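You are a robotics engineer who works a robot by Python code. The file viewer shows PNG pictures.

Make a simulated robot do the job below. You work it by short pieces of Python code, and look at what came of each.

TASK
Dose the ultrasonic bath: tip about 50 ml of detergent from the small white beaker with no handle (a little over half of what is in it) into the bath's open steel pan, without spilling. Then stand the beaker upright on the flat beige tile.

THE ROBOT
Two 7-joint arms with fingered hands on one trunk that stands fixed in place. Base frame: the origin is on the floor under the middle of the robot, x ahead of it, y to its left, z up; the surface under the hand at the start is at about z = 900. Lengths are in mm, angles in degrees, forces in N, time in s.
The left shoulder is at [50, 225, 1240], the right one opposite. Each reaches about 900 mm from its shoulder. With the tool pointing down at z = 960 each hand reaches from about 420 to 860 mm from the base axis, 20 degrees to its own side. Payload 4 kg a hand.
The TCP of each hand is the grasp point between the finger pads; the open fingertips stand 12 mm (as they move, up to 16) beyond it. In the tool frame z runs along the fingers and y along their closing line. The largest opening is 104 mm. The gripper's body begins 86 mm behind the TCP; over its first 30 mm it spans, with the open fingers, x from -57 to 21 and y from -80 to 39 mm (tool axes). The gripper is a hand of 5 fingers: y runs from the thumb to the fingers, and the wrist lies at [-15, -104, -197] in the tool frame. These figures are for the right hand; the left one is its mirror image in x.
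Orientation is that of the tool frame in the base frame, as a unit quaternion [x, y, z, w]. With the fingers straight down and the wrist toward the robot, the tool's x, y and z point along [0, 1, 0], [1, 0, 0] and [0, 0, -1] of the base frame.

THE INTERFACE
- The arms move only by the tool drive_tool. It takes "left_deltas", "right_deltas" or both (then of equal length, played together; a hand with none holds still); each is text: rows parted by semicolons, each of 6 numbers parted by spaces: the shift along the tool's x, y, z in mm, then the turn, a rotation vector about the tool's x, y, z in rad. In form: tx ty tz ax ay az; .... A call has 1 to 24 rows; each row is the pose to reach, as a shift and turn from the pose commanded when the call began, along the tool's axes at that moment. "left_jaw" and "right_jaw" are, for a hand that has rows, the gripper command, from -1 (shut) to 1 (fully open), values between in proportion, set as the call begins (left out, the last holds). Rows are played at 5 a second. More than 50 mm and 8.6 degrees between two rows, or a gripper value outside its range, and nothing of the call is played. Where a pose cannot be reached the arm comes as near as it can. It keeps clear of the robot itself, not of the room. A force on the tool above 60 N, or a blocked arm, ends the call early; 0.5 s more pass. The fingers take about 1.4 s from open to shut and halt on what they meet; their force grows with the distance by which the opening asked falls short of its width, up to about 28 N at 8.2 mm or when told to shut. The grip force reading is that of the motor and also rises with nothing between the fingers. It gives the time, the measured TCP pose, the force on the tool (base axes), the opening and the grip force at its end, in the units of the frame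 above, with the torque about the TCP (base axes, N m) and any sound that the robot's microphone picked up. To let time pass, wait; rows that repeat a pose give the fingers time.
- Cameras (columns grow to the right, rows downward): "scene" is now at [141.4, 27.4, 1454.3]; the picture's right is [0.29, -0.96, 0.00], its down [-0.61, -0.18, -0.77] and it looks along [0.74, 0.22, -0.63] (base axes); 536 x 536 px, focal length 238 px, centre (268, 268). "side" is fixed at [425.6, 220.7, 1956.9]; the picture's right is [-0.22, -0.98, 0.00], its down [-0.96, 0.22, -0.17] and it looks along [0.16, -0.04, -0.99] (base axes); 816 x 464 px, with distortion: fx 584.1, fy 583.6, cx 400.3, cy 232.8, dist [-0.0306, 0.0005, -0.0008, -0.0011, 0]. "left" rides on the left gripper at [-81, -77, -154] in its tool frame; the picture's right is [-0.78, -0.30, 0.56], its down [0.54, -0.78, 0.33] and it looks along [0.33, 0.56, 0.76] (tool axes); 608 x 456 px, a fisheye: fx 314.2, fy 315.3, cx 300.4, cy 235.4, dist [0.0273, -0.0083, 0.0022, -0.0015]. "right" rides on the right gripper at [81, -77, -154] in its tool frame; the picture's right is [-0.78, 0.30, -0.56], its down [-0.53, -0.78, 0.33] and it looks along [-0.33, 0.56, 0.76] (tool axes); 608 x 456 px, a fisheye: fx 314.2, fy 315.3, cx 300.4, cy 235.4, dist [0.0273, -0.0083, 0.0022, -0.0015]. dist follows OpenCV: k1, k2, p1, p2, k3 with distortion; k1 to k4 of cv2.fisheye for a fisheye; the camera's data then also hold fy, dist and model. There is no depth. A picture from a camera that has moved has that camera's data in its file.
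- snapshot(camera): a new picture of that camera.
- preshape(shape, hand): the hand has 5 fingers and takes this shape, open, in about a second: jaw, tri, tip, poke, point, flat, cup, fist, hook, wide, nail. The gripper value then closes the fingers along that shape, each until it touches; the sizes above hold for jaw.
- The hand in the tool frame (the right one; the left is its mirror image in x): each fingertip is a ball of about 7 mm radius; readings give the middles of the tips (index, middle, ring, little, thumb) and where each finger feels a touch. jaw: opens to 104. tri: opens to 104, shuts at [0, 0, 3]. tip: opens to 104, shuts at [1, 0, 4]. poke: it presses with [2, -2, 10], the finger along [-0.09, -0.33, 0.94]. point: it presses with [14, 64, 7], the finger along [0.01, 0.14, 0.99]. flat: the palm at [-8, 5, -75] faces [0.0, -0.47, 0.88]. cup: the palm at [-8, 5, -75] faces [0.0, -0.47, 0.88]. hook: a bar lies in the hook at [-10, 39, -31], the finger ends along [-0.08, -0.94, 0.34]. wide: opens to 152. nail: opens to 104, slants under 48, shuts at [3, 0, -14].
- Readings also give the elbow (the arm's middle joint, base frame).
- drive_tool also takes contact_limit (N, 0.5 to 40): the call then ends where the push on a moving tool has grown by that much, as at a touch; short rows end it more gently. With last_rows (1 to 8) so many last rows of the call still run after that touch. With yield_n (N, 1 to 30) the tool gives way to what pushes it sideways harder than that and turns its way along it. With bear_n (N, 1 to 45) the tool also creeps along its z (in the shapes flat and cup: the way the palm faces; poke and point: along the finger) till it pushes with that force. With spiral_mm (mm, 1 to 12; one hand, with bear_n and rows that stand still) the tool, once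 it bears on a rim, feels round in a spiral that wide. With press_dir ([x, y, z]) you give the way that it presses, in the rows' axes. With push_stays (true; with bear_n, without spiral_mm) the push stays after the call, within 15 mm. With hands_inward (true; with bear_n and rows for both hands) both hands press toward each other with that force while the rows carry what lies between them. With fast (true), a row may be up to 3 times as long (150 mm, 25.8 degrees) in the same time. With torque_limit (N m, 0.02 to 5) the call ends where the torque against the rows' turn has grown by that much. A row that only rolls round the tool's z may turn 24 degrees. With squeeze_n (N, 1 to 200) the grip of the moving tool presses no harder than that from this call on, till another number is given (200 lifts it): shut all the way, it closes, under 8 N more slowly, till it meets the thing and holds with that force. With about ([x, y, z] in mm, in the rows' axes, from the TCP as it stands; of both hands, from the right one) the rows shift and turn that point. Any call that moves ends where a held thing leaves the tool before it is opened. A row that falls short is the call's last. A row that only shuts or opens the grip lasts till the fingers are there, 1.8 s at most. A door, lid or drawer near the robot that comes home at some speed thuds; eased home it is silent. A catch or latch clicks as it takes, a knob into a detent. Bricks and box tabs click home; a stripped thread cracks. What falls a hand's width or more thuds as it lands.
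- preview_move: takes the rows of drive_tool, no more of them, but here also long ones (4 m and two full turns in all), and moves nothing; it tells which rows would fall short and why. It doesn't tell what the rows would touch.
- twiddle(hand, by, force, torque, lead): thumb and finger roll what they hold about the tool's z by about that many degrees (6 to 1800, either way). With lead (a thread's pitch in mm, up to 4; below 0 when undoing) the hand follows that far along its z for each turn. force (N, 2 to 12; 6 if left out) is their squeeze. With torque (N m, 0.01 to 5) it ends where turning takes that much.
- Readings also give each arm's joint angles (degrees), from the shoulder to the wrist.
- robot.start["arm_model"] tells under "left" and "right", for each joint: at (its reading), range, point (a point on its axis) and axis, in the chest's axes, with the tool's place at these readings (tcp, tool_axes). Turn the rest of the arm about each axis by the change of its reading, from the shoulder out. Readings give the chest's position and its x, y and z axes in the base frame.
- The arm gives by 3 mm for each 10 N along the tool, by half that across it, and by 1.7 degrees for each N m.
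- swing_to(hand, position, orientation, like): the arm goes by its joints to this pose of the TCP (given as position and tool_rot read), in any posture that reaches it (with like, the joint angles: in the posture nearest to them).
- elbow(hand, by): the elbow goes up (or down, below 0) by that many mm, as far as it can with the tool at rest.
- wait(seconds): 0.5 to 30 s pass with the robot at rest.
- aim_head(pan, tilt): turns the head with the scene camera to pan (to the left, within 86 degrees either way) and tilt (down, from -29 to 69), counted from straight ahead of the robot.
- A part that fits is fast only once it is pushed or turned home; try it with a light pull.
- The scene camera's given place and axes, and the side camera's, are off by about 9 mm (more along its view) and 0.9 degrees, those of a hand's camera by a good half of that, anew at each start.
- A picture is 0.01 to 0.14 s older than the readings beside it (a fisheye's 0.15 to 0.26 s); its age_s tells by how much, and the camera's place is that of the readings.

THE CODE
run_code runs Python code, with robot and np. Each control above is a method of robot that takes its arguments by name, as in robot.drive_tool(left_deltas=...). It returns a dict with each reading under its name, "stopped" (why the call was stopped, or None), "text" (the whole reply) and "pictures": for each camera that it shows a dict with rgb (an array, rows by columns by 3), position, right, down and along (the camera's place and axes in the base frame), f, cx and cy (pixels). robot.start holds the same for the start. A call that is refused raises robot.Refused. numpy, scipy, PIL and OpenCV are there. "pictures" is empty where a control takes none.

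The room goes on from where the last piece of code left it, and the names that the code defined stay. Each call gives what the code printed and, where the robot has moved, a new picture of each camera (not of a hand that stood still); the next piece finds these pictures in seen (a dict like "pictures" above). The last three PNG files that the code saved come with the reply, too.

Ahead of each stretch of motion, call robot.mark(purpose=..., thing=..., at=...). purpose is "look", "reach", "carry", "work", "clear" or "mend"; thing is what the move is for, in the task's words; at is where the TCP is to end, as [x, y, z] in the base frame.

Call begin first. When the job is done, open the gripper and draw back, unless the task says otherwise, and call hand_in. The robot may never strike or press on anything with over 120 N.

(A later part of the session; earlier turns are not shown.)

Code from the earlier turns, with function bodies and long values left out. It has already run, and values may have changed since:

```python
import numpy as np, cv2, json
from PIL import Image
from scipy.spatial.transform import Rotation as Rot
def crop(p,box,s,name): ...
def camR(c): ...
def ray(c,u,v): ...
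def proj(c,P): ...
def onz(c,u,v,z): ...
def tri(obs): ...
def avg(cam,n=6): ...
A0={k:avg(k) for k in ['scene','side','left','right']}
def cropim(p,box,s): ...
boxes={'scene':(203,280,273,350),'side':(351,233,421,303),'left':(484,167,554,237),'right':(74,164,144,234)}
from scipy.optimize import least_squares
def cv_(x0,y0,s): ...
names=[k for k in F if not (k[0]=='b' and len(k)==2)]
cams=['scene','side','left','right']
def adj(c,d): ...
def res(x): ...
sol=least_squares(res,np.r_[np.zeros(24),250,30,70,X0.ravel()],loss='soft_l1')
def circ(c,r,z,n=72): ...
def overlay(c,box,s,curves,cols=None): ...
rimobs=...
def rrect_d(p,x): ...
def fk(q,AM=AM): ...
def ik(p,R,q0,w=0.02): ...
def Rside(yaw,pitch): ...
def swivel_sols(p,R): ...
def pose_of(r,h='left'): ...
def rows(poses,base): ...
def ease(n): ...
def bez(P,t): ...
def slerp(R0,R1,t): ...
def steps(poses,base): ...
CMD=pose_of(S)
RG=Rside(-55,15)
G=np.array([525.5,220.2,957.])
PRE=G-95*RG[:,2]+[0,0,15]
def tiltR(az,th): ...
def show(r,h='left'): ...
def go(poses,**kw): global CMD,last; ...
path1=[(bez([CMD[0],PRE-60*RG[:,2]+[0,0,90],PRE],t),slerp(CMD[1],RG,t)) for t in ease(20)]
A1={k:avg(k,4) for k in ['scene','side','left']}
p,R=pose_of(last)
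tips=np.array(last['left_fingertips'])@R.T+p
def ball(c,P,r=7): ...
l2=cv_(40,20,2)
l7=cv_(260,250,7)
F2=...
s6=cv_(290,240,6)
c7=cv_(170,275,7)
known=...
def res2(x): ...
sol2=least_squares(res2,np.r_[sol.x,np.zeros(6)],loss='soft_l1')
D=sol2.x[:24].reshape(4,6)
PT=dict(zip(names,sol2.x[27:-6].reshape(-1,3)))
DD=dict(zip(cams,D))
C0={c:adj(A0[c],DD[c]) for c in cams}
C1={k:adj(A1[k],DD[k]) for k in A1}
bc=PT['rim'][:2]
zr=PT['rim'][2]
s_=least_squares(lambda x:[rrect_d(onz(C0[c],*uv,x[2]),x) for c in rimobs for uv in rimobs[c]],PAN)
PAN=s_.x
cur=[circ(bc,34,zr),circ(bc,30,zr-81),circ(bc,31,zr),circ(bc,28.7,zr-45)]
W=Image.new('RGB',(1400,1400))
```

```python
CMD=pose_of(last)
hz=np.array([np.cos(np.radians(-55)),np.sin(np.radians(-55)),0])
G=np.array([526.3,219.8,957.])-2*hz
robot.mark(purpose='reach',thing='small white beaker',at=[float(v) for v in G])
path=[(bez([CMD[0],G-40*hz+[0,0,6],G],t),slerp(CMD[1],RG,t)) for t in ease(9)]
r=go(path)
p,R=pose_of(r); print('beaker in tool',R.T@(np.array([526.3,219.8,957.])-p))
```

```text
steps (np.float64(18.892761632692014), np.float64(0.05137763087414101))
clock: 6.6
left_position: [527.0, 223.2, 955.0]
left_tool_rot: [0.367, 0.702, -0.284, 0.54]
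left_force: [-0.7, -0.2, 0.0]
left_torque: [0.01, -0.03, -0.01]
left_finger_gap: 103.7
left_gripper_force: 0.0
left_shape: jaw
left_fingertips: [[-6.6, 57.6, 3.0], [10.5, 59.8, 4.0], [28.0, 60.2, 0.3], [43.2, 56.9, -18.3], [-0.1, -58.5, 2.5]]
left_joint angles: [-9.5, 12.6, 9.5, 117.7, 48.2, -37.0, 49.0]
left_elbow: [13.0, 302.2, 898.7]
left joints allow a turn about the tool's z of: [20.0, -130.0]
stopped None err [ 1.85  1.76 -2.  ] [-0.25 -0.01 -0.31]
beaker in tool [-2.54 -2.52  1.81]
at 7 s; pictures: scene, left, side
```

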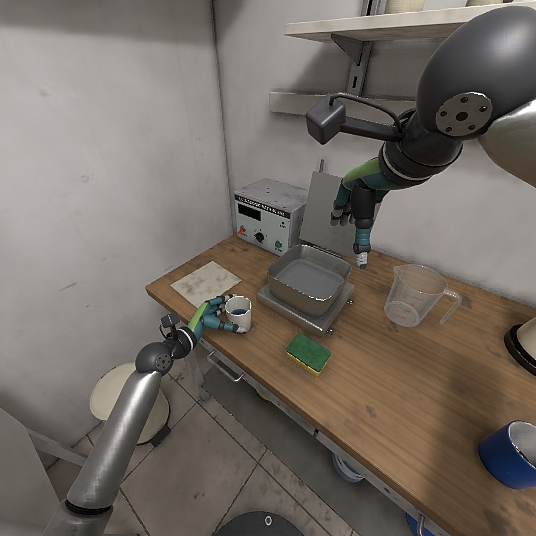

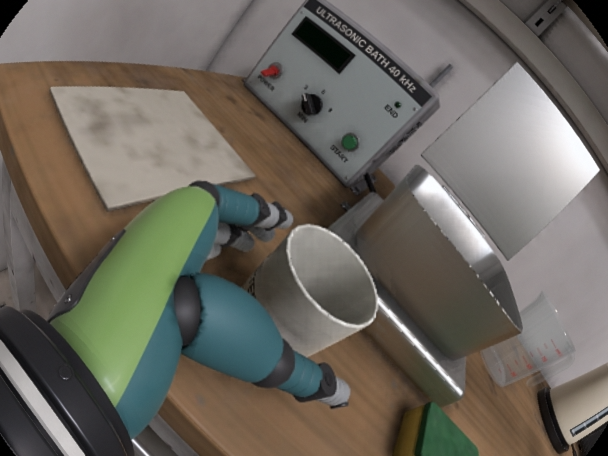

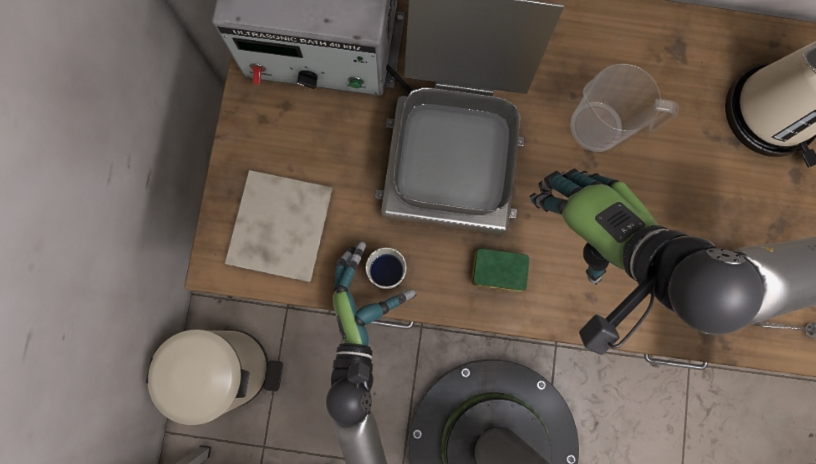

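```python
A2={k:avg(k,4) for k in ['left']}; pre_pose=pose_of(last)
CMD=(CMD[0]+np.array([.67,2.37,-1.41]),CMD[1])
g=CMD[0]-2.5*RG[:,1]+[0,0,1]
r=go([(g,RG)]*8,left_jaw=-1,squeeze_n=16)
A3={k:avg(k,4) for k in ['left','side']}
W=Image.new('RGB',(1600,900))
W.paste(overlay(adj(A2['left'],DD['left']),(220,195,400,395),4,[circ(bc,34,985.5),circ(bc,31,985.5),circ(bc,30,902)]),(0,0))
W.paste(overlay(adj(A3['left'],DD['left']),(220,195,400,395),4,[circ(bc,34,985.5),circ(bc,31,985.5),circ(bc,30,902)]),(800,0)); W.save('a.png')
overlay(adj(A3['side'],DD['side']),(320,225,440,345),7,[circ(bc,34,985.5)]).save('b.png')
```

```text
steps (np.float64(2.692582403567296), np.float64(3.960811447445987e-15))
clock: 8.7
left_position: [524.7, 222.8, 957.5]
left_tool_rot: [0.367, 0.703, -0.283, 0.54]
left_force: [0.1, 0.4, 0.8]
left_mean force: [-0.03, -0.08, 0.06]
left_torque: [0.06, -0.06, 0.02]
left_finger_gap: 59.4
left_gripper_force: 15.9
left_shape: jaw
left_fingertips: [[-5.9, 37.6, 3.6], [11.1, 38.1, 3.9], [27.6, 34.9, -0.3], [43.1, 34.7, -12.2], [-1.1, -35.6, 3.0]]
left_touch: [[-6.0, 34.4, 3.3], [11.2, 32.9, 5.8], [27.0, 29.8, 1.4], -, [-0.1, -31.2, 1.5]]
left_joint angles: [-9.9, 12.4, 9.6, 118.3, 47.9, -37.2, 49.1]
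left_elbow: [12.4, 304.3, 901.3]
left joints allow a turn about the tool's z of: [20.0, -130.0]
stopped None err [0.93 0.43 0.91] [-0.14  0.01 -0.2 ]
at 9 s; pictures: scene, left, side, a.png, b.png
```

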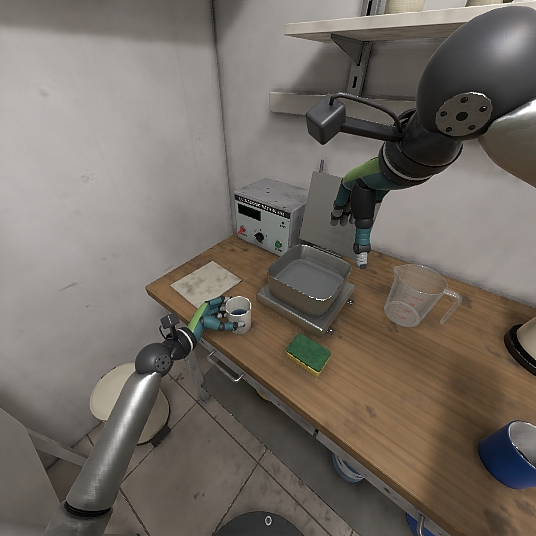

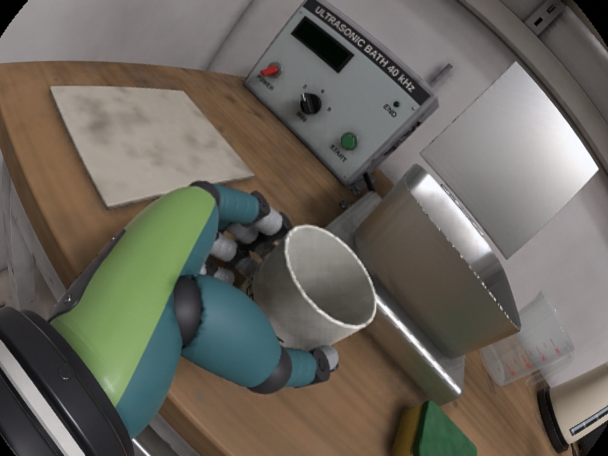

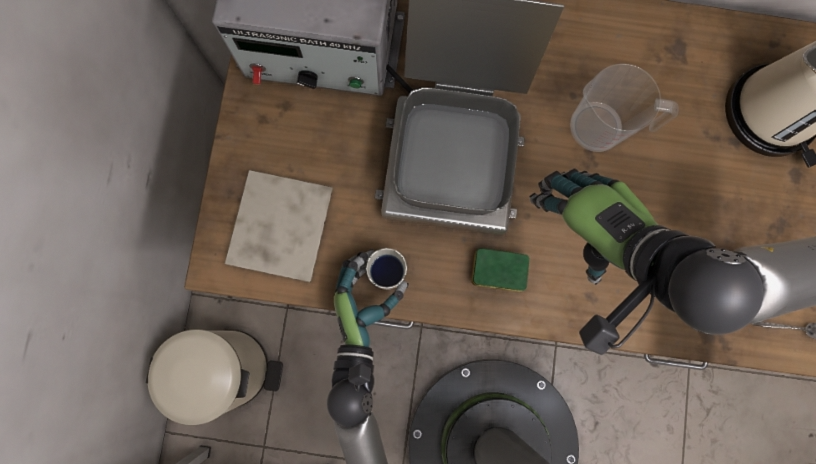

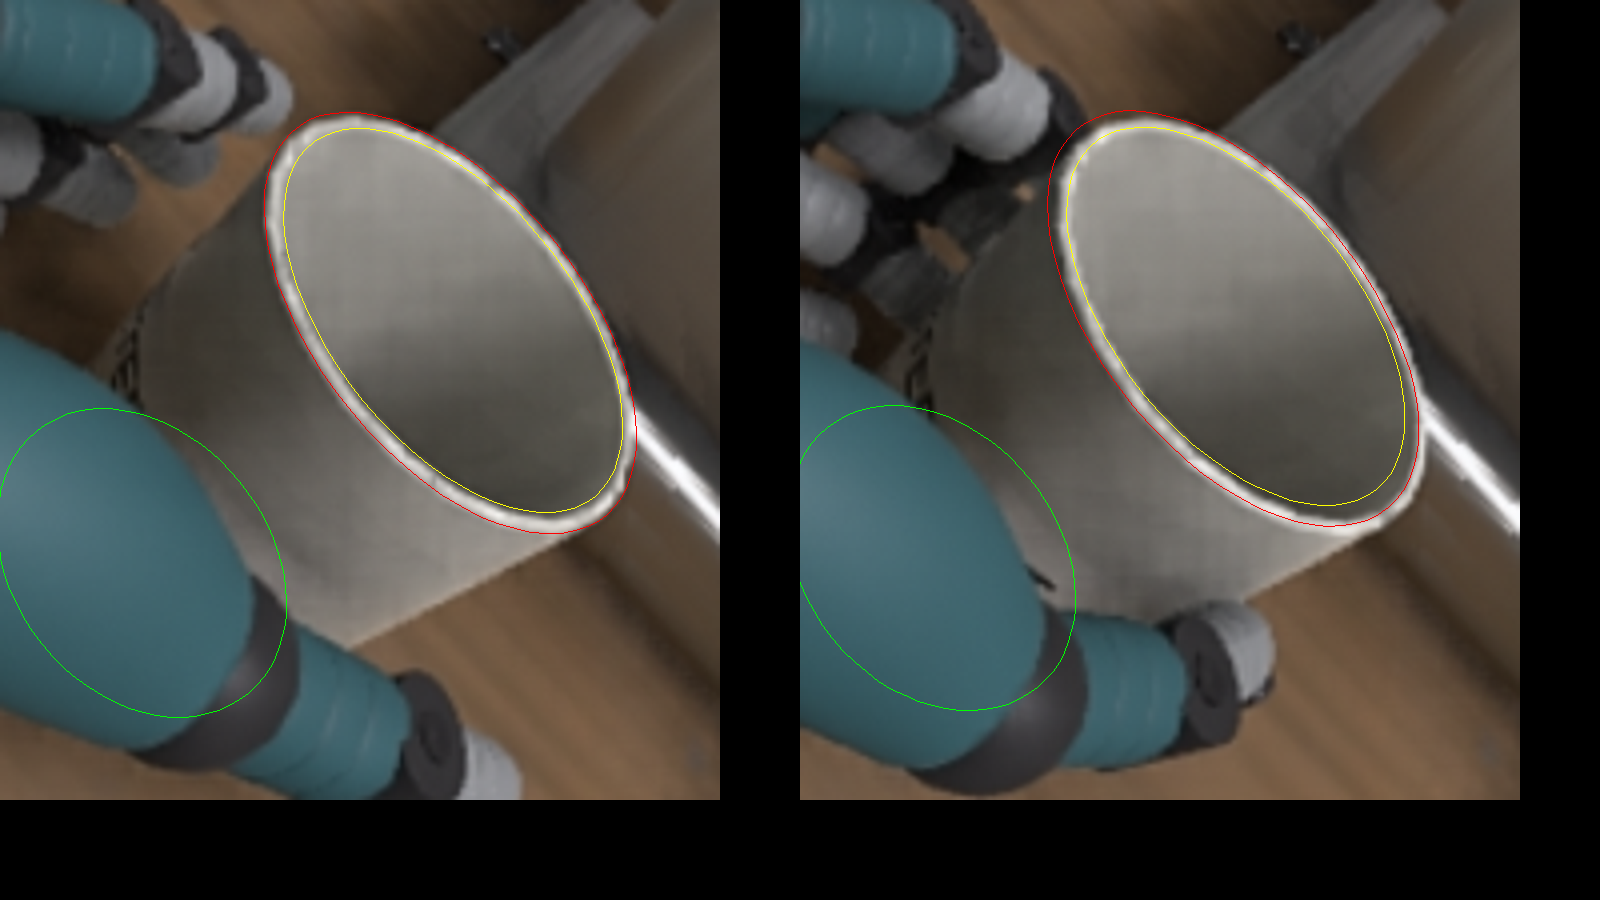

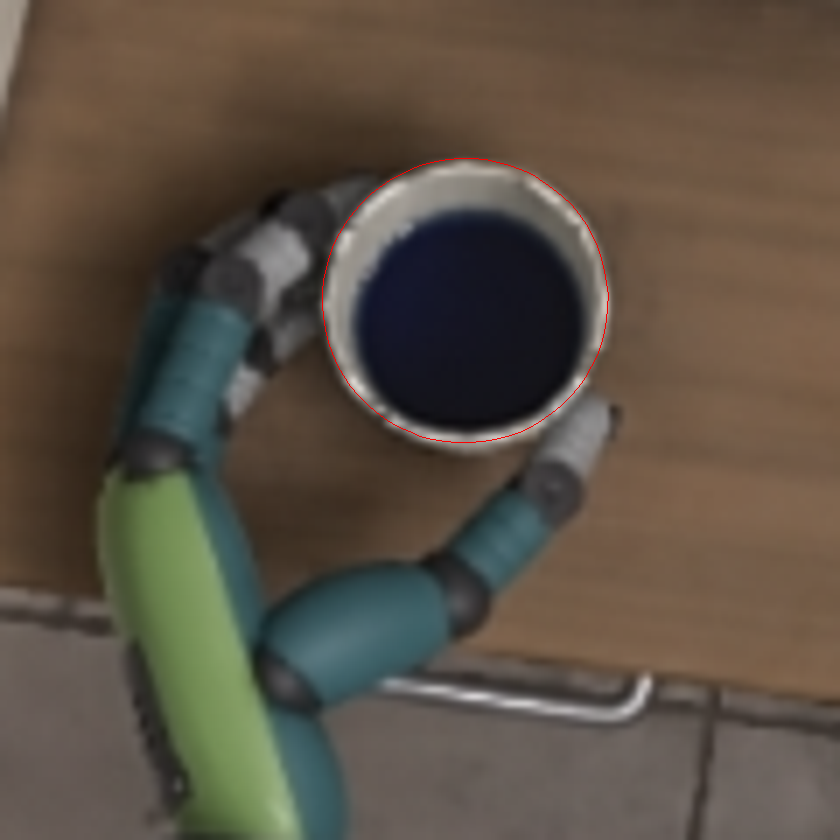

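```python
pg,Rg=pose_of(last)
rim_t=Rg.T@(np.array([525.4,219.0,985.5])-pg); ax_t=Rg.T@np.array([0,0,1.])
print('rim in tool',rim_t,ax_t)
# volume model
def vol(th,below=0.,rt=31.,rb=27.,H=79.):
    z=(np.arange(400)+.5)/400*H; r=rb+(rt-rb)*z/H; t=np.radians(th)
    if th<1e-6: return float(np.sum(np.pi*r*r*(z<H-below))*H/400/1000)
    x0=((z-H)*np.cos(t)+below)/np.sin(t)+rt   # liquid where x > x0
    u=np.clip(x0/r,-1,1); return float(np.sum(r*r*(np.arccos(u)-u*np.sqrt(1-u*u)))*H/400/1000)
print('V0',vol(0,46),[ (th,round(vol(th),1),round(vol(th,-2),1)) for th in (45,50,55,58,60,62,65,68,70,72,74,76)])
AZ=-100; dz=np.array([np.cos(np.radians(AZ)),np.sin(np.radians(AZ)),0])
lip_t=rim_t+32*(RG.T@dz)
LIPXY=np.r_[PAN[:2],0]-10*dz
def pour_pose(th):
    R=tiltR(AZ,th)@RG; t=np.radians(th)
    z=1033+83*np.cos(t)-4*np.sin(t); z=max(z,1053)
    return LIPXY+[0,0,z]-R@lip_t,R
pr,Rr_=pose_of(last,'right'); rt=np.array(last['right_fingertips'])@Rr_.T+pr
for th in (0,20,40,55,65,75,80):
    p,R=pour_pose(th); cam=p+R@[-81,-77,-154]; print(th,p,'cam',cam,np.linalg.norm(rt-cam,axis=1).min().round(),'wrist',p+R@[15,-104,-197])
def carry1(n=24):
    p0=CMD[0]; pe,Re=pour_pose(40); out=[]
    for t in ease(n):
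        th=40*np.clip((t-.55)/.45,0,1)**1.5
        out.append((bez([p0,p0+[0,0,150],p0+[20,-15,185],pe+[-25,25,45],pe],t),tiltR(AZ,th)@RG))
    return out
pc=carry1(); print(steps(pc,CMD))
def beaker_pts(p,R):
    u=np.cross(ax_t,[0,1,0]);u/=np.linalg.norm(u);v=np.cross(ax_t,u);a=np.linspace(0,2*np.pi,36)
    pts=[rim_t-h*ax_t+r*(np.outer(np.cos(a),u)+np.outer(np.sin(a),v)) for h,r in ((0,34),(40,32),(83.5,30))]
    pts.append([[50,35,-12],[58,40,-60],[58,0,-90],[58,-50,-129],[0,-45,3],[0,-60,-50],[-6,55,0],[11,55,0],[28,52,0]])
    return np.vstack(pts)@R.T+p
def clear(p,R):
    P=beaker_pts(p,R); return min(np.hypot(rrect_d(q,PAN),max(q[2]-PAN[2],0)) for q in P)
print([round(clear(*x)) for x in pc],[round(clear(*pour_pose(t))) for t in range(40,81,5)])
print(robot.preview_move(left_deltas=rows(pc[1::2]+[pour_pose(t) for t in (50,60,70,80)],CMD))['text'])
```

```text
rim in tool [-27.96  -1.64  -3.8 ] [-0.97 -0.   -0.26]
V0 80.3056577601962 [(45, 122.2, 129.9), (50, 106.9, 115.2), (55, 88.8, 97.8), (58, 77.1, 86.1), (60, 69.4, 78.3), (62, 61.9, 70.6), (65, 51.2, 59.6), (68, 41.2, 49.1), (70, 35.0, 42.5), (72, 29.1, 36.3), (74, 23.5, 30.3), (76, 18.4, 24.8)]
0 [ 700.15  108.16 1088.01] cam [ 563.78  168.67 1206.11] 153.0 wrist [ 503.59  207.56 1124.51]
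20 [ 701.44  115.46 1095.53] cam [ 557.68  134.07 1218.79] 115.0 wrist [ 502.04  198.79 1151.63]
40 [ 701.82  117.65 1095.5 ] cam [ 550.81   95.13 1209.06] 84.0 wrist [ 498.6   179.26 1164.45]
55 [ 701.49  115.75 1090.5 ] cam [ 545.66   65.91 1187.66] 79.0 wrist [ 495.01  158.94 1163.67]
65 [ 700.98  112.85 1084.96] cam [ 542.42   47.53 1167.42] 91.0 wrist [ 492.28  143.42 1158.17]
75 [ 700.25  108.74 1080.22] cam [ 539.45   30.7  1145.48] 111.0 wrist [ 489.36  126.88 1151.26]
80 [ 699.82  106.26 1083.28] cam [ 538.1    23.01 1139.15] 117.0 wrist [ 487.86  118.38 1152.41]
(np.float64(22.293302605458234), np.float64(5.289547716797672))
[82, 82, 82, 82, 82, 81, 79, 75, 67, 59, 52, 48, 48, 49, 47, 46, 47, 44, 40, 36, 33, 31, 29, 28] [28, 26, 23, 21, 19, 17, 15, 16, 22]
every row is in reach
left fingertips at the last pose, as now bent (base frame): [[729.0, 99.0, 1108.0], [729.0, 116.0, 1109.0], [724.0, 132.0, 1109.0], [716.0, 148.0, 1118.0], [675.0, 104.0, 1057.0]]
at 9 s; pictures: scene, side
```

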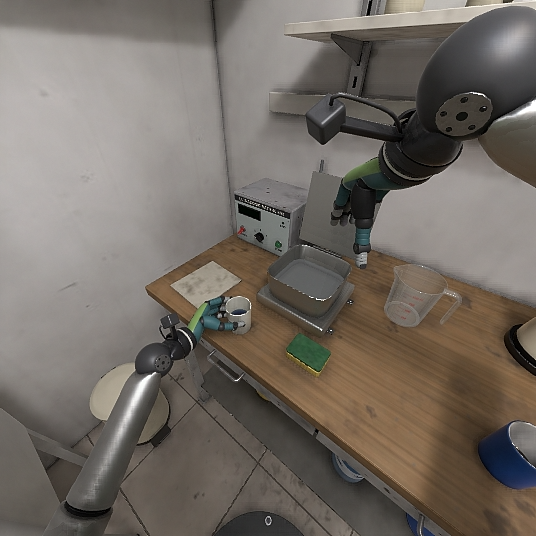

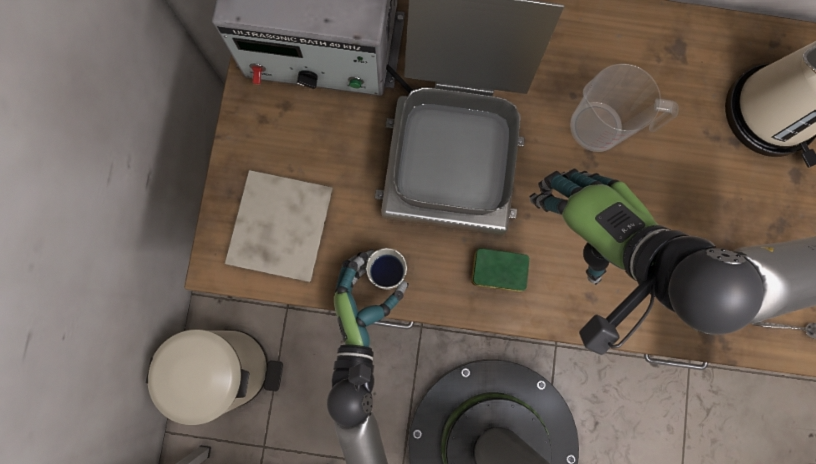

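```python
robot.mark(purpose='carry',thing='small white beaker of detergent',at=[float(v) for v in pc[-1][0]])
r=go(pc)
w40=robot.wait(seconds=5); show(w40); last=w40
A4={k:avg(k,4) for k in cams}
def rimcirc(p,R,r,h=0,n=72):
    u=np.cross(ax_t,[0,1,0]);u/=np.linalg.norm(u);v=np.cross(ax_t,u);a=np.linspace(0,2*np.pi,n+1)
    return (rim_t-h*ax_t+r*(np.outer(np.cos(a),u)+np.outer(np.sin(a),v)))@R.T+p
def mosaic(A,name,extra=[],half=45,s=8):
    p,R=pose_of(last); W=Image.new('RGB',(1440,1440)); bx={}
    for i,k in enumerate(cams):
        c=adj(A[k],DD[k]); uv=proj(c,p+R@rim_t)[0].round().astype(int); h,ss=(90,4) if k=='left' else (half,s)
        bx[k]=(uv[0]-h,uv[1]-h,uv[0]+h,uv[1]+h)
        W.paste(overlay(c,bx[k],ss,[rimcirc(p,R,34),rimcirc(p,R,30,83.5)]+extra),((i%2)*720,(i//2)*720))
    W.save(name); return bx
bx4=mosaic(A4,'a.png'); print(bx4)
```

```text
steps (np.float64(22.293302605458234), np.float64(5.289547716797672))
clock: 14.0
left_position: [701.2, 115.8, 1096.6]
left_tool_rot: [0.544, 0.723, -0.008, 0.426]
left_force: [-0.1, -0.3, -1.9]
left_torque: [0.02, 0.01, -0.02]
left_finger_gap: 57.0
left_gripper_force: 16.6
left_shape: jaw
left_fingertips: [[-5.5, 37.2, 3.8], [10.5, 37.1, 2.8], [27.8, 33.7, 0.1], [43.1, 33.8, -11.5], [0.3, -37.0, 3.7]]
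left_touch: [[-4.5, 32.8, 1.4], [9.7, 31.1, 5.2], [27.1, 28.8, 1.9], -, [0.3, -32.0, 0.8]]
left_joint angles: [34.5, 12.8, -19.3, 102.9, 4.1, -56.8, 58.5]
left_elbow: [260.3, 296.4, 967.6]
left joints allow a turn about the tool's z of: [50.0, -100.0]
stopped None err [-0.62 -1.85  1.1 ] [-0.17  0.11 -0.28]
clock: 19.0
left_position: [701.2, 115.9, 1096.5]
left_tool_rot: [0.544, 0.723, -0.008, 0.426]
left_force: [-0.6, 0.1, -1.4]
left_mean force: [-0.08, -0.02, -1.24]
left_torque: [0.0, -0.02, 0.04]
left_finger_gap: 57.7
left_gripper_force: 16.2
left_shape: jaw
left_fingertips: [[-6.3, 36.4, 4.0], [10.3, 37.3, 3.9], [27.3, 33.3, 0.8], [43.1, 33.8, -11.5], [0.3, -37.0, 3.7]]
left_touch: [[-6.0, 32.9, 3.2], [10.4, 32.3, 5.0], [26.6, 28.2, 1.1], -, [-0.1, -31.9, 1.7]]
left_joint angles: [34.4, 12.8, -19.2, 102.9, 4.1, -56.8, 58.5]
left_elbow: [258.4, 297.7, 967.3]
{'scene': (np.int64(257), np.int64(192), np.int64(347), np.int64(282)), 'side': (np.int64(397), np.int64(84), np.int64(487), np.int64(174)), 'left': (np.int64(243), np.int64(183), np.int64(423), np.int64(363)), 'right': (np.int64(233), np.int64(111), np.int64(323), np.int64(201))}
at 19 s; pictures: scene, left, side, a.png
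```

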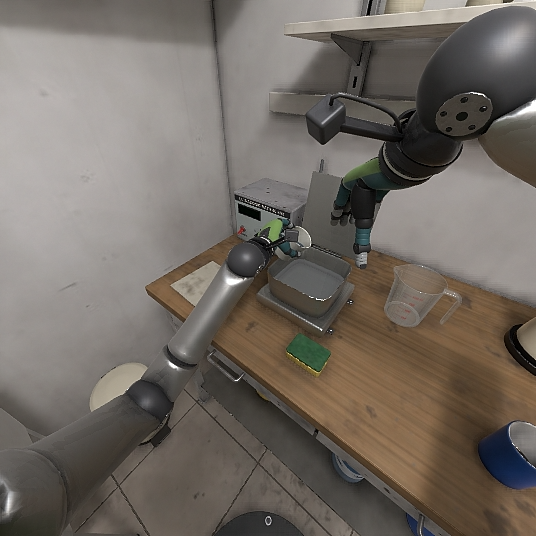

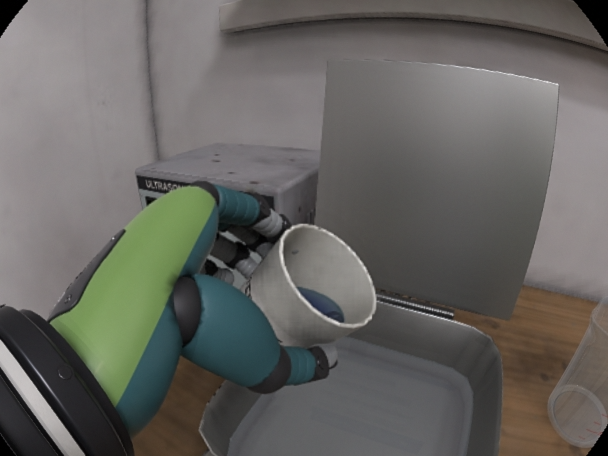

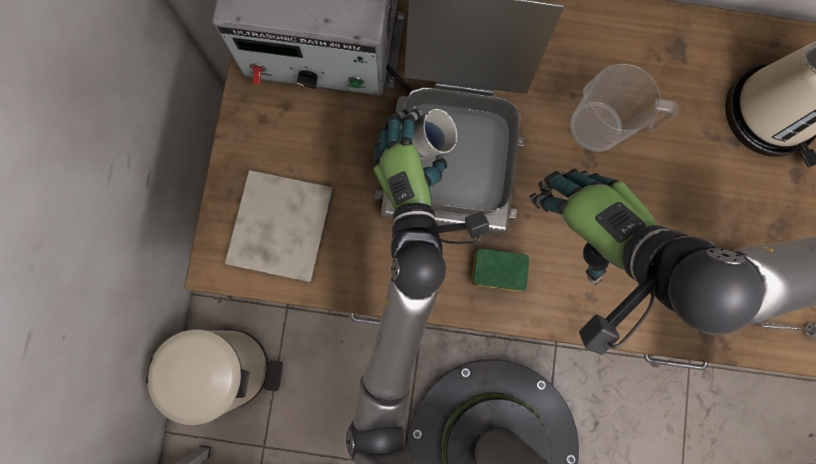

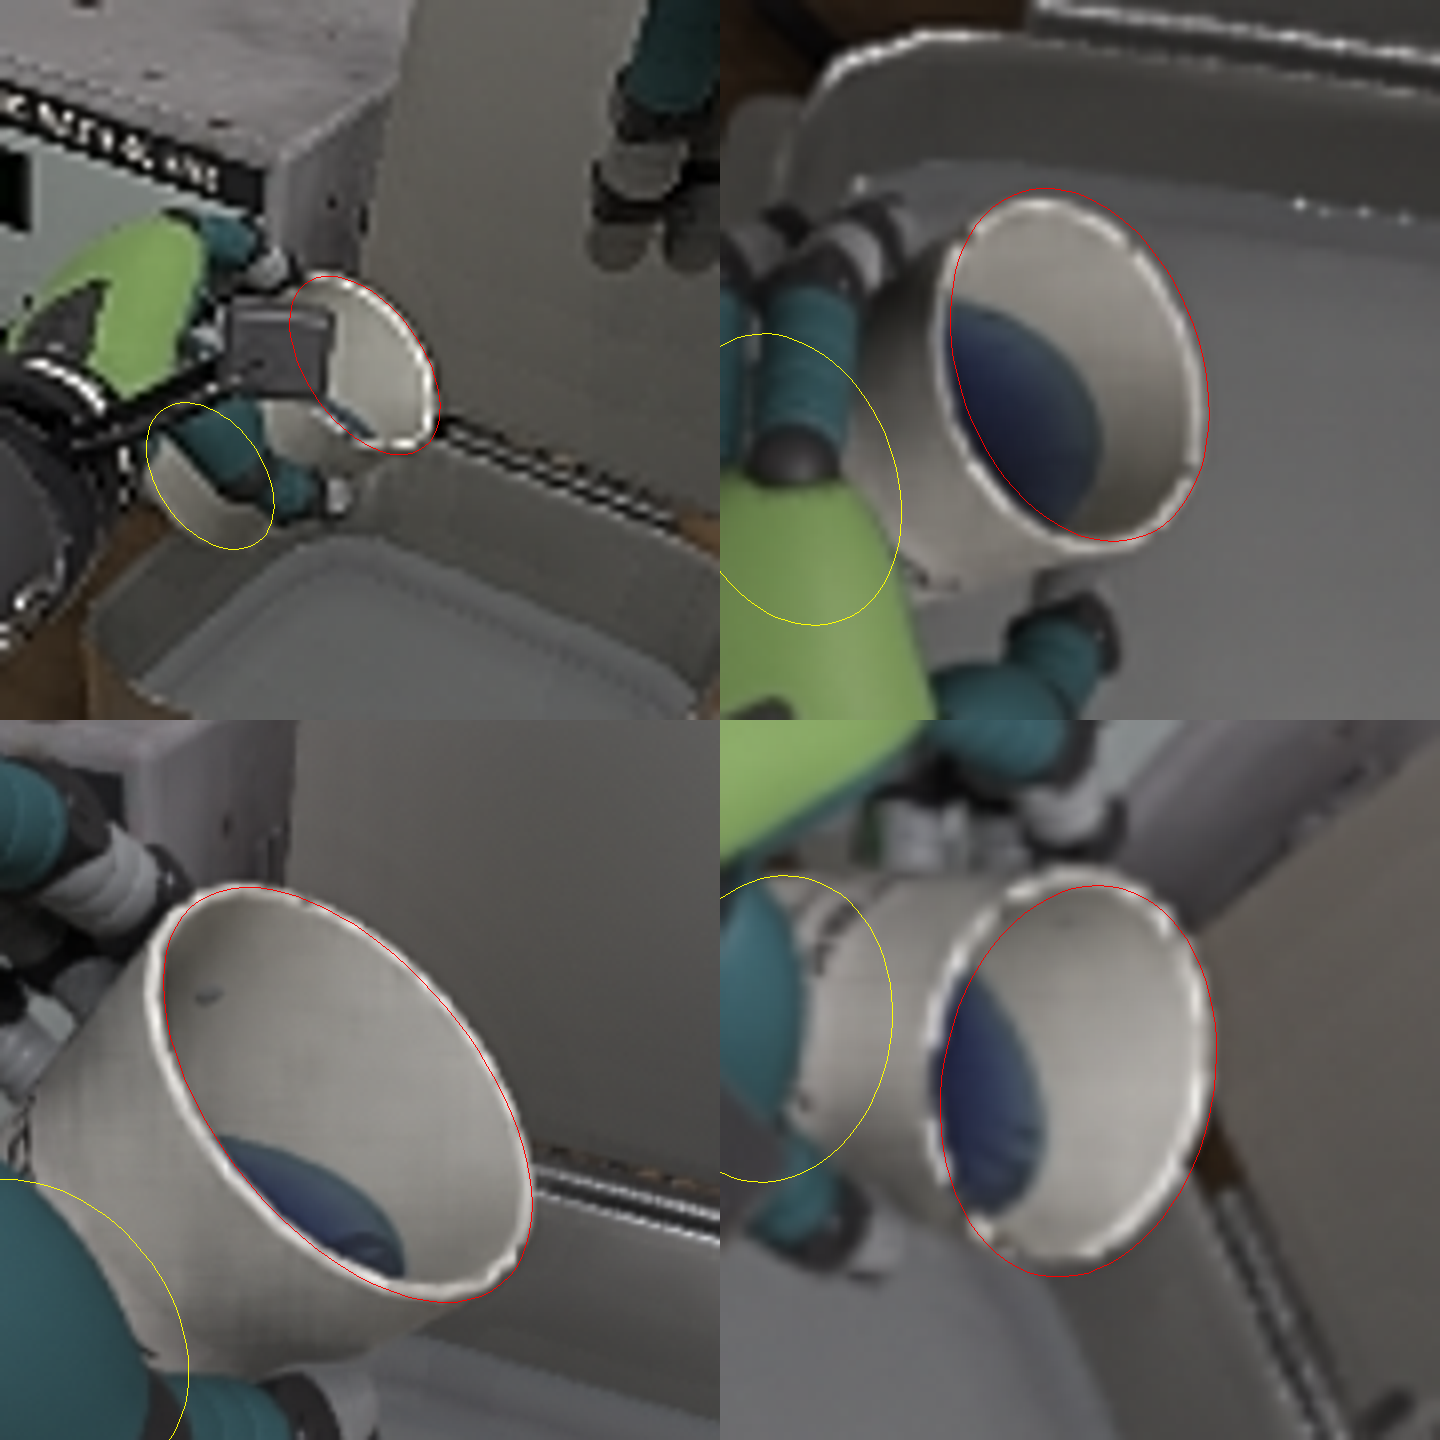

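```python
from scipy.ndimage import map_coordinates,gaussian_filter
def basis(n):
    u=np.cross(n,[0.3,0.9,0.1]);u/=np.linalg.norm(u);return u,np.cross(n,u)
def ring(c0,n,r,N=90):
    u,v=basis(n);a=np.arange(N)*2*np.pi/N;return c0+r*(np.outer(np.cos(a),u)+np.outer(np.sin(a),v))
def ridge(c,c0,n,r=32.5,w=5,N=90):
    g=c['rgb'].astype(float).mean(2); g=gaussian_filter(g,.6)-gaussian_filter(g,2.0)
    uv=proj(c,ring(c0,n,r,N)); t=np.roll(uv,-1,0)-np.roll(uv,1,0); nn=np.c_[t[:,1],-t[:,0]]; nn/=np.linalg.norm(nn,axis=1)[:,None]
    s=np.arange(-w,w+.01,.1); out=[]
    for a,b in zip(uv,nn):
        P=a+np.outer(s,b); v=map_coordinates(g,[P[:,1],P[:,0]],order=3,prefilter=False); out.append(P[np.argmax(v)])
    return np.array(out)
def nvec(n0,a):
    u,v=basis(n0); n=n0+a[0]*u+a[1]*v; return n/np.linalg.norm(n)
def rimres(c,rays,c0,n,r=32.5):
    t=((c0-c['position'])@n)/(rays@n); P=c['position']+rays*t[:,None]; d=P-c0; Q=c0+d/np.linalg.norm(d,axis=1)[:,None]*r
    T=np.cross(n,d); T/=np.linalg.norm(T,axis=1)[:,None]
    a=proj(c,Q); tt=proj(c,Q+.1*T)-a; tt/=np.linalg.norm(tt,axis=1)[:,None]; e=proj(c,P)-a
    return e[:,0]*tt[:,1]-e[:,1]*tt[:,0]
def fitrim(c,c0,n,w=5,r=32.5,fixn=False):
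    for ww in (w,2):
        uv=ridge(c,c0,n,r,ww); rays=np.array([ray(c,*x) for x in uv])
        s=least_squares(lambda x:np.r_[rimres(c,rays,c0+x[:3],nvec(n,x[3:]),r),x[3:]*(1e4 if fixn else 0)],np.zeros(5),loss='soft_l1',f_scale=.3)
        c0=c0+s.x[:3]; n=nvec(n,s.x[3:])
    return c0,n,np.median(np.abs(s.fun))
np.set_printoptions(precision=3,suppress=True)
def tiltaz(n): return round(np.degrees(np.arccos(n[2])),2),round(np.degrees(np.arctan2(n[1],n[0])),1)
for nm,A,(p,R) in (('pre',A2,pre_pose),('grip',A3,(pg,Rg)),('40',A4,pose_of(last))):
    c=adj(A['left'],DD['left']); c0,n,e=fitrim(c,p+R@rim_t if nm!='pre' else np.r_[bc,985.5],R@ax_t)
    print(nm,c0,tiltaz(n),'tool',R.T@(c0-p),R.T@n,e)
p,R=pose_of(last)
for k in ('side','right'):
    c=adj(A4[k],DD[k]); a,b,e=fitrim(c,c0,n,w=3); print(k,a,tiltaz(b),e)
print('hand',tiltaz(R@ax_t))
```

```text
pre [525.821 219.415 985.195] (np.float64(0.37), np.float64(-6.6)) tool [-29.811  -3.196  -5.347] [-0.968  0.002 -0.251] 0.11739516292491509
grip [523.577 218.772 986.911] (np.float64(0.31), np.float64(-24.5)) tool [-29.103  -3.267  -4.982] [-0.968  0.001 -0.253] 0.1010939321081616
40 [ 695.377   96.401 1118.687] (np.float64(37.78), np.float64(-102.0)) tool [-28.795  -2.553  -8.407] [-0.955  0.011 -0.296] 0.1258175410622589
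side [ 695.457   98.879 1119.893] (np.float64(37.62), np.float64(-102.9)) 0.10400110269071089
right [ 697.759   99.192 1116.258] (np.float64(37.58), np.float64(-103.3)) 0.19431843247120187
hand (np.float64(39.95), np.float64(-100.2))
at 19 s; pictures: none, as the robot has not moved
```

```python
def liq_curve(c0,n,zl,rt=31.,sl=.049,N=120):
    u,v=basis(n);a=np.arange(N+1)*2*np.pi/N;E=np.outer(np.cos(a),u)+np.outer(np.sin(a),v)
    h=(c0[2]+rt*E[:,2]-zl)/(n[2]+sl*E[:,2]); return c0-np.outer(h,n)+(rt-sl*h)[:,None]*E,h
def fitlevel(c,c0,n,rt=31.,sl=.049,margin=29.5):
    # blue/white edge pixels inside the mouth -> hit on the inner wall -> height
    uv=proj(c,ring(c0,n,34)); x0,y0=np.floor(uv.min(0)).astype(int); x1,y1=np.ceil(uv.max(0)).astype(int); s=6
    im=np.array(cropim(c,(x0,y0,x1,y1),s)).astype(float); red=im[:,:,0]
    m=np.zeros(red.shape,np.uint8); cv2.fillPoly(m,[((proj(c,ring(c0,n,margin))+.5-[x0,y0])*s).astype(np.int32)],1)
    blue=((im[:,:,2]-red)>8)&(m>0)
    if blue.sum()<20: return None
    dist=cv2.distanceTransform((~blue).astype(np.uint8),cv2.DIST_L2,3); din=cv2.distanceTransform(blue.astype(np.uint8),cv2.DIST_L2,3)
    hi=np.median(red[(dist>1.5*s)&(dist<3*s)&(m>0)]); lo=np.median(red[(din>.5*s)&(din<1.5*s)]) 
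    cs,_=cv2.findContours(((red<(hi+lo)/2)&(dist<2*s)).astype(np.uint8),cv2.RETR_EXTERNAL,cv2.CHAIN_APPROX_NONE)
    cc=max(cs,key=len)[:,0,:]; me=cv2.erode(m,np.ones((s,s),np.uint8)); cc=cc[me[cc[:,1],cc[:,0]]>0][::4]; zs=[]
    for X,Y in cc:
        d=ray(c,x0+(X+.5)/s-.5,y0+(Y+.5)/s-.5); o=c['position']-c0
        on,dn=o@n,d@n; op,dp=o-on*n,d-dn*n; k0=rt+sl*on;k1=sl*dn
        t=np.roots([dp@dp-k1*k1,2*(op@dp-k0*k1),op@op-k0*k0]).real.max(); zs.append((c['position']+t*d)[2])
    zs=np.array(zs); lipz=c0[2]-rt*np.sqrt(1-n[2]**2)
    return lipz-np.median(zs),np.std(zs),len(zs)
def measure(A,c0=None,n=None,which=('left','side','right'),name='a.png'):
    global rim_t2,ax_t2
    p,R=pose_of(last); c0=p+R@rim_t2; n=R@ax_t2; W=Image.new('RGB',(1440,1440)); out={}
    for i,k in enumerate(which):
        c=adj(A[k],DD[k]); a,b,e=fitrim(c,c0,n,w=4 if k=='left' else 2.5)
        if k=='left': c0,n=a,b; rim_t2,ax_t2=R.T@(a-p),R.T@b; print('tool',rim_t2,ax_t2)
        th,az=tiltaz(b); 
        try: lv=fitlevel(c,a,b)
        except Exception as ex: lv=None; print(ex)
        cur=[ring(a,b,32.5)]
        if lv:
            print(k,'tilt',th,az,'below lip %.2f sd %.2f n %d'%lv,'vol',[round(vol(th,lv[0],rb=31-.049*H,H=H),1) for H in (77,79,81)]); cur.append(liq_curve(a,b,a[2]-31*np.sqrt(1-b[2]**2)-lv[0])[0])
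        else: print(k,'tilt',th,az)
        out[k]=(th,az,lv)
        uv=proj(c,a)[0].round().astype(int); h,ss=(90,4) if k=='left' else (36,10)
        W.paste(overlay(c,(uv[0]-h,uv[1]-h,uv[0]+h,uv[1]+h),ss,cur),((i%2)*720,(i//2)*720))
    W.save(name); return out
rim_t2,ax_t2=R.T@(c0-p),R.T@n
M4=measure(A4)
for k in ('left','side','right','scene'):
    c=C0[k]; a,b,e=fitrim(c,np.r_[bc,985.3],np.array([0,0,1.]),w=2,fixn=True); lv=fitlevel(c,a,b); print('start',k,a,lv, lv and vol(0,lv[0]))
```

```text
tool [-28.791  -2.546  -8.405] [-0.955  0.011 -0.296]
left tilt 37.78 -102.0 below lip 18.28 sd 0.20 n 80 vol [74.4, 79.0, 83.7]
side tilt 37.62 -102.9 below lip 18.34 sd 1.23 n 52 vol [74.7, 79.3, 83.9]
right tilt 37.56 -103.3 below lip 18.80 sd 0.57 n 48 vol [73.4, 78.0, 82.6]
start left [524.471 220.017 988.845] (np.float64(51.15407738219017), np.float64(16.445960304463313), 107) 67.16547948763083
start side [526.04  219.71  983.672] (np.float64(59.08281141778582), np.float64(136.34434960450255), 134) 47.41441949739875
start right [526.086 219.382 985.817] (np.float64(47.42621373125121), np.float64(6.1236240912861994), 59) 76.74434923423993
start scene [521.86  216.82  989.178] (np.float64(45.64380395381295), np.float64(5.7435657424385385), 30) 81.32637458985633
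at 19 s; pictures: a.png
```

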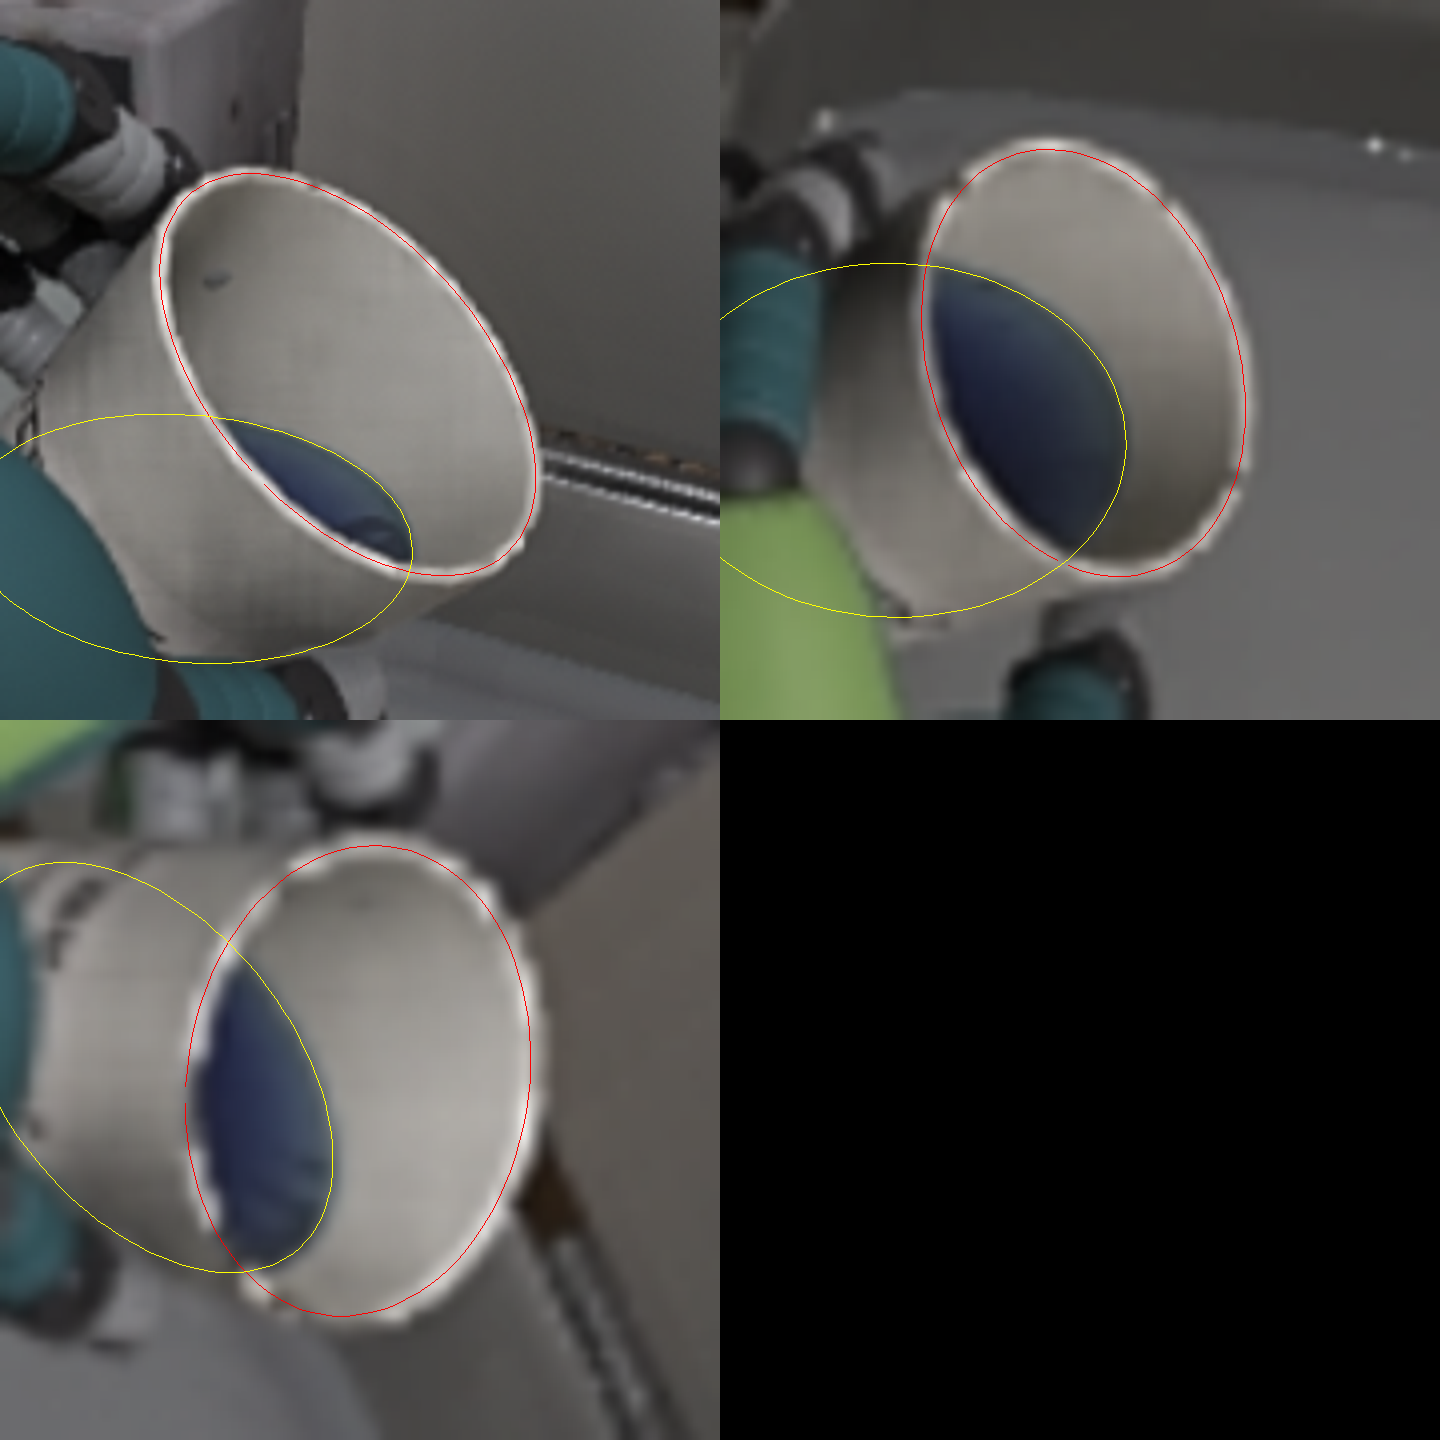

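```python
def upright_R():
    n=RG@ax_t2; v=np.cross(n,[0,0,1]); return Rot.from_rotvec(v/np.linalg.norm(v)*np.arcsin(np.linalg.norm(v))).as_matrix()@RG
RU=upright_R(); lip_t=rim_t2+32*(RU.T@dz)
def pour_pose(th,off=10):
    R=tiltR(AZ,th)@RU; t=np.radians(th)
    z=max(1033+83*np.cos(t)-4*np.sin(t),1053)
    return np.r_[PAN[:2],z]+off*dz-R@lip_t,R
def blend(poses,base,first,k=8):
    dp=base[0]-first[0]; dr=Rot.from_matrix(base[1]@first[1].T).as_rotvec(); out=[]
    for i,(p,R) in enumerate(poses):
        w=max(0,1-(i+1)/k); w=w*w*(3-2*w); out.append((p+w*dp,Rot.from_rotvec(dr*w).as_matrix()@R))
    return out
ths=[39,41.5,44.5,47.5,50.2,52.6,54.6,56.2,57.4,58.4,59.3,60.2,61.1,62,62.9,63.8,64.6,65.3,65.8,66]
pp=blend([pour_pose(t) for t in ths],CMD,pour_pose(37.8))
rim_t,ax_t=rim_t2.copy(),ax_t2.copy()
print([round(clear(*x)) for x in pp],[round(np.linalg.norm(rt-(p+R@[-81,-77,-154]),axis=1).min()) for p,R in pp])
pv=robot.preview_move(left_deltas=rows(pp,CMD))['text']; print(pv)
if pv.startswith('every row'):
    robot.mark(purpose='work',thing='pour 50 ml of detergent into the steel pan',at=[float(v) for v in pour_pose(71)[0]])
    r=go(pp)
    robot.snapshot(camera='left'); Image.fromarray(r['pictures']['left']['rgb']).save('b.png') if r['pictures'] else None
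    w1=robot.wait(seconds=1.5); print(w1['left_mean force'])
    w66=robot.wait(seconds=4); print(w66['left_mean force']); last=w66
    A5={k:avg(k,3) for k in cams}; M5=measure(A5)
```

```text
[31, 31, 32, 32, 33, 34, 35, 35, 35, 34, 34, 33, 33, 33, 32, 32, 32, 32, 31, 31] [82, 78, 74, 71, 71, 71, 73, 75, 77, 79, 81, 82, 84, 86, 88, 90, 92, 94, 95, 95]
every row is in reach
left fingertips at the last pose, as now bent (base frame): [[730.0, 91.0, 1106.0], [730.0, 107.0, 1103.0], [724.0, 124.0, 1100.0], [716.0, 141.0, 1107.0], [674.0, 87.0, 1058.0]]
steps (np.float64(4.171163305096903), np.float64(2.9810248188164903))
clock: 23.0
left_position: [699.5, 93.0, 1083.7]
left_tool_rot: [0.623, 0.692, 0.188, 0.312]
left_force: [0.4, -0.4, -0.6]
left_torque: [-0.03, 0.01, -0.01]
left_finger_gap: 57.5
left_gripper_force: 16.2
left_shape: jaw
left_fingertips: [[-6.3, 36.4, 4.0], [11.6, 35.5, 4.4], [27.8, 33.8, 0.1], [42.5, 33.1, -12.6], [-0.7, -37.5, 3.2]]
left_touch: [[-6.0, 33.2, 2.9], [9.7, 32.2, 5.1], [27.6, 27.9, 0.8], -, [-0.2, -31.1, 0.8]]
left_joint angles: [37.7, 12.6, -30.9, 101.8, -12.4, -60.8, 48.9]
left_elbow: [276.3, 289.9, 977.1]
left joints allow a turn about the tool's z of: [230.0, -60.0]
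stopped None err [-1.167 -0.521  1.354] [-0.453  0.005 -0.189]
[0.04, -0.01, -1.05]
[-0.01, -0.08, -1.09]
tool [-29.472  -0.097  -9.836] [-0.952  0.019 -0.307]
left tilt 65.09 -100.4 below lip -2.60 sd 0.48 n 101 vol [59.0, 62.2, 65.5]
side tilt 64.69 -99.8 below lip -2.95 sd 1.84 n 24 vol [61.9, 65.2, 68.6]
right tilt 64.82 -100.4 below lip -2.73 sd 0.17 n 31 vol [60.5, 63.8, 67.1]
at 31 s; pictures: scene, left, side, a.png
```

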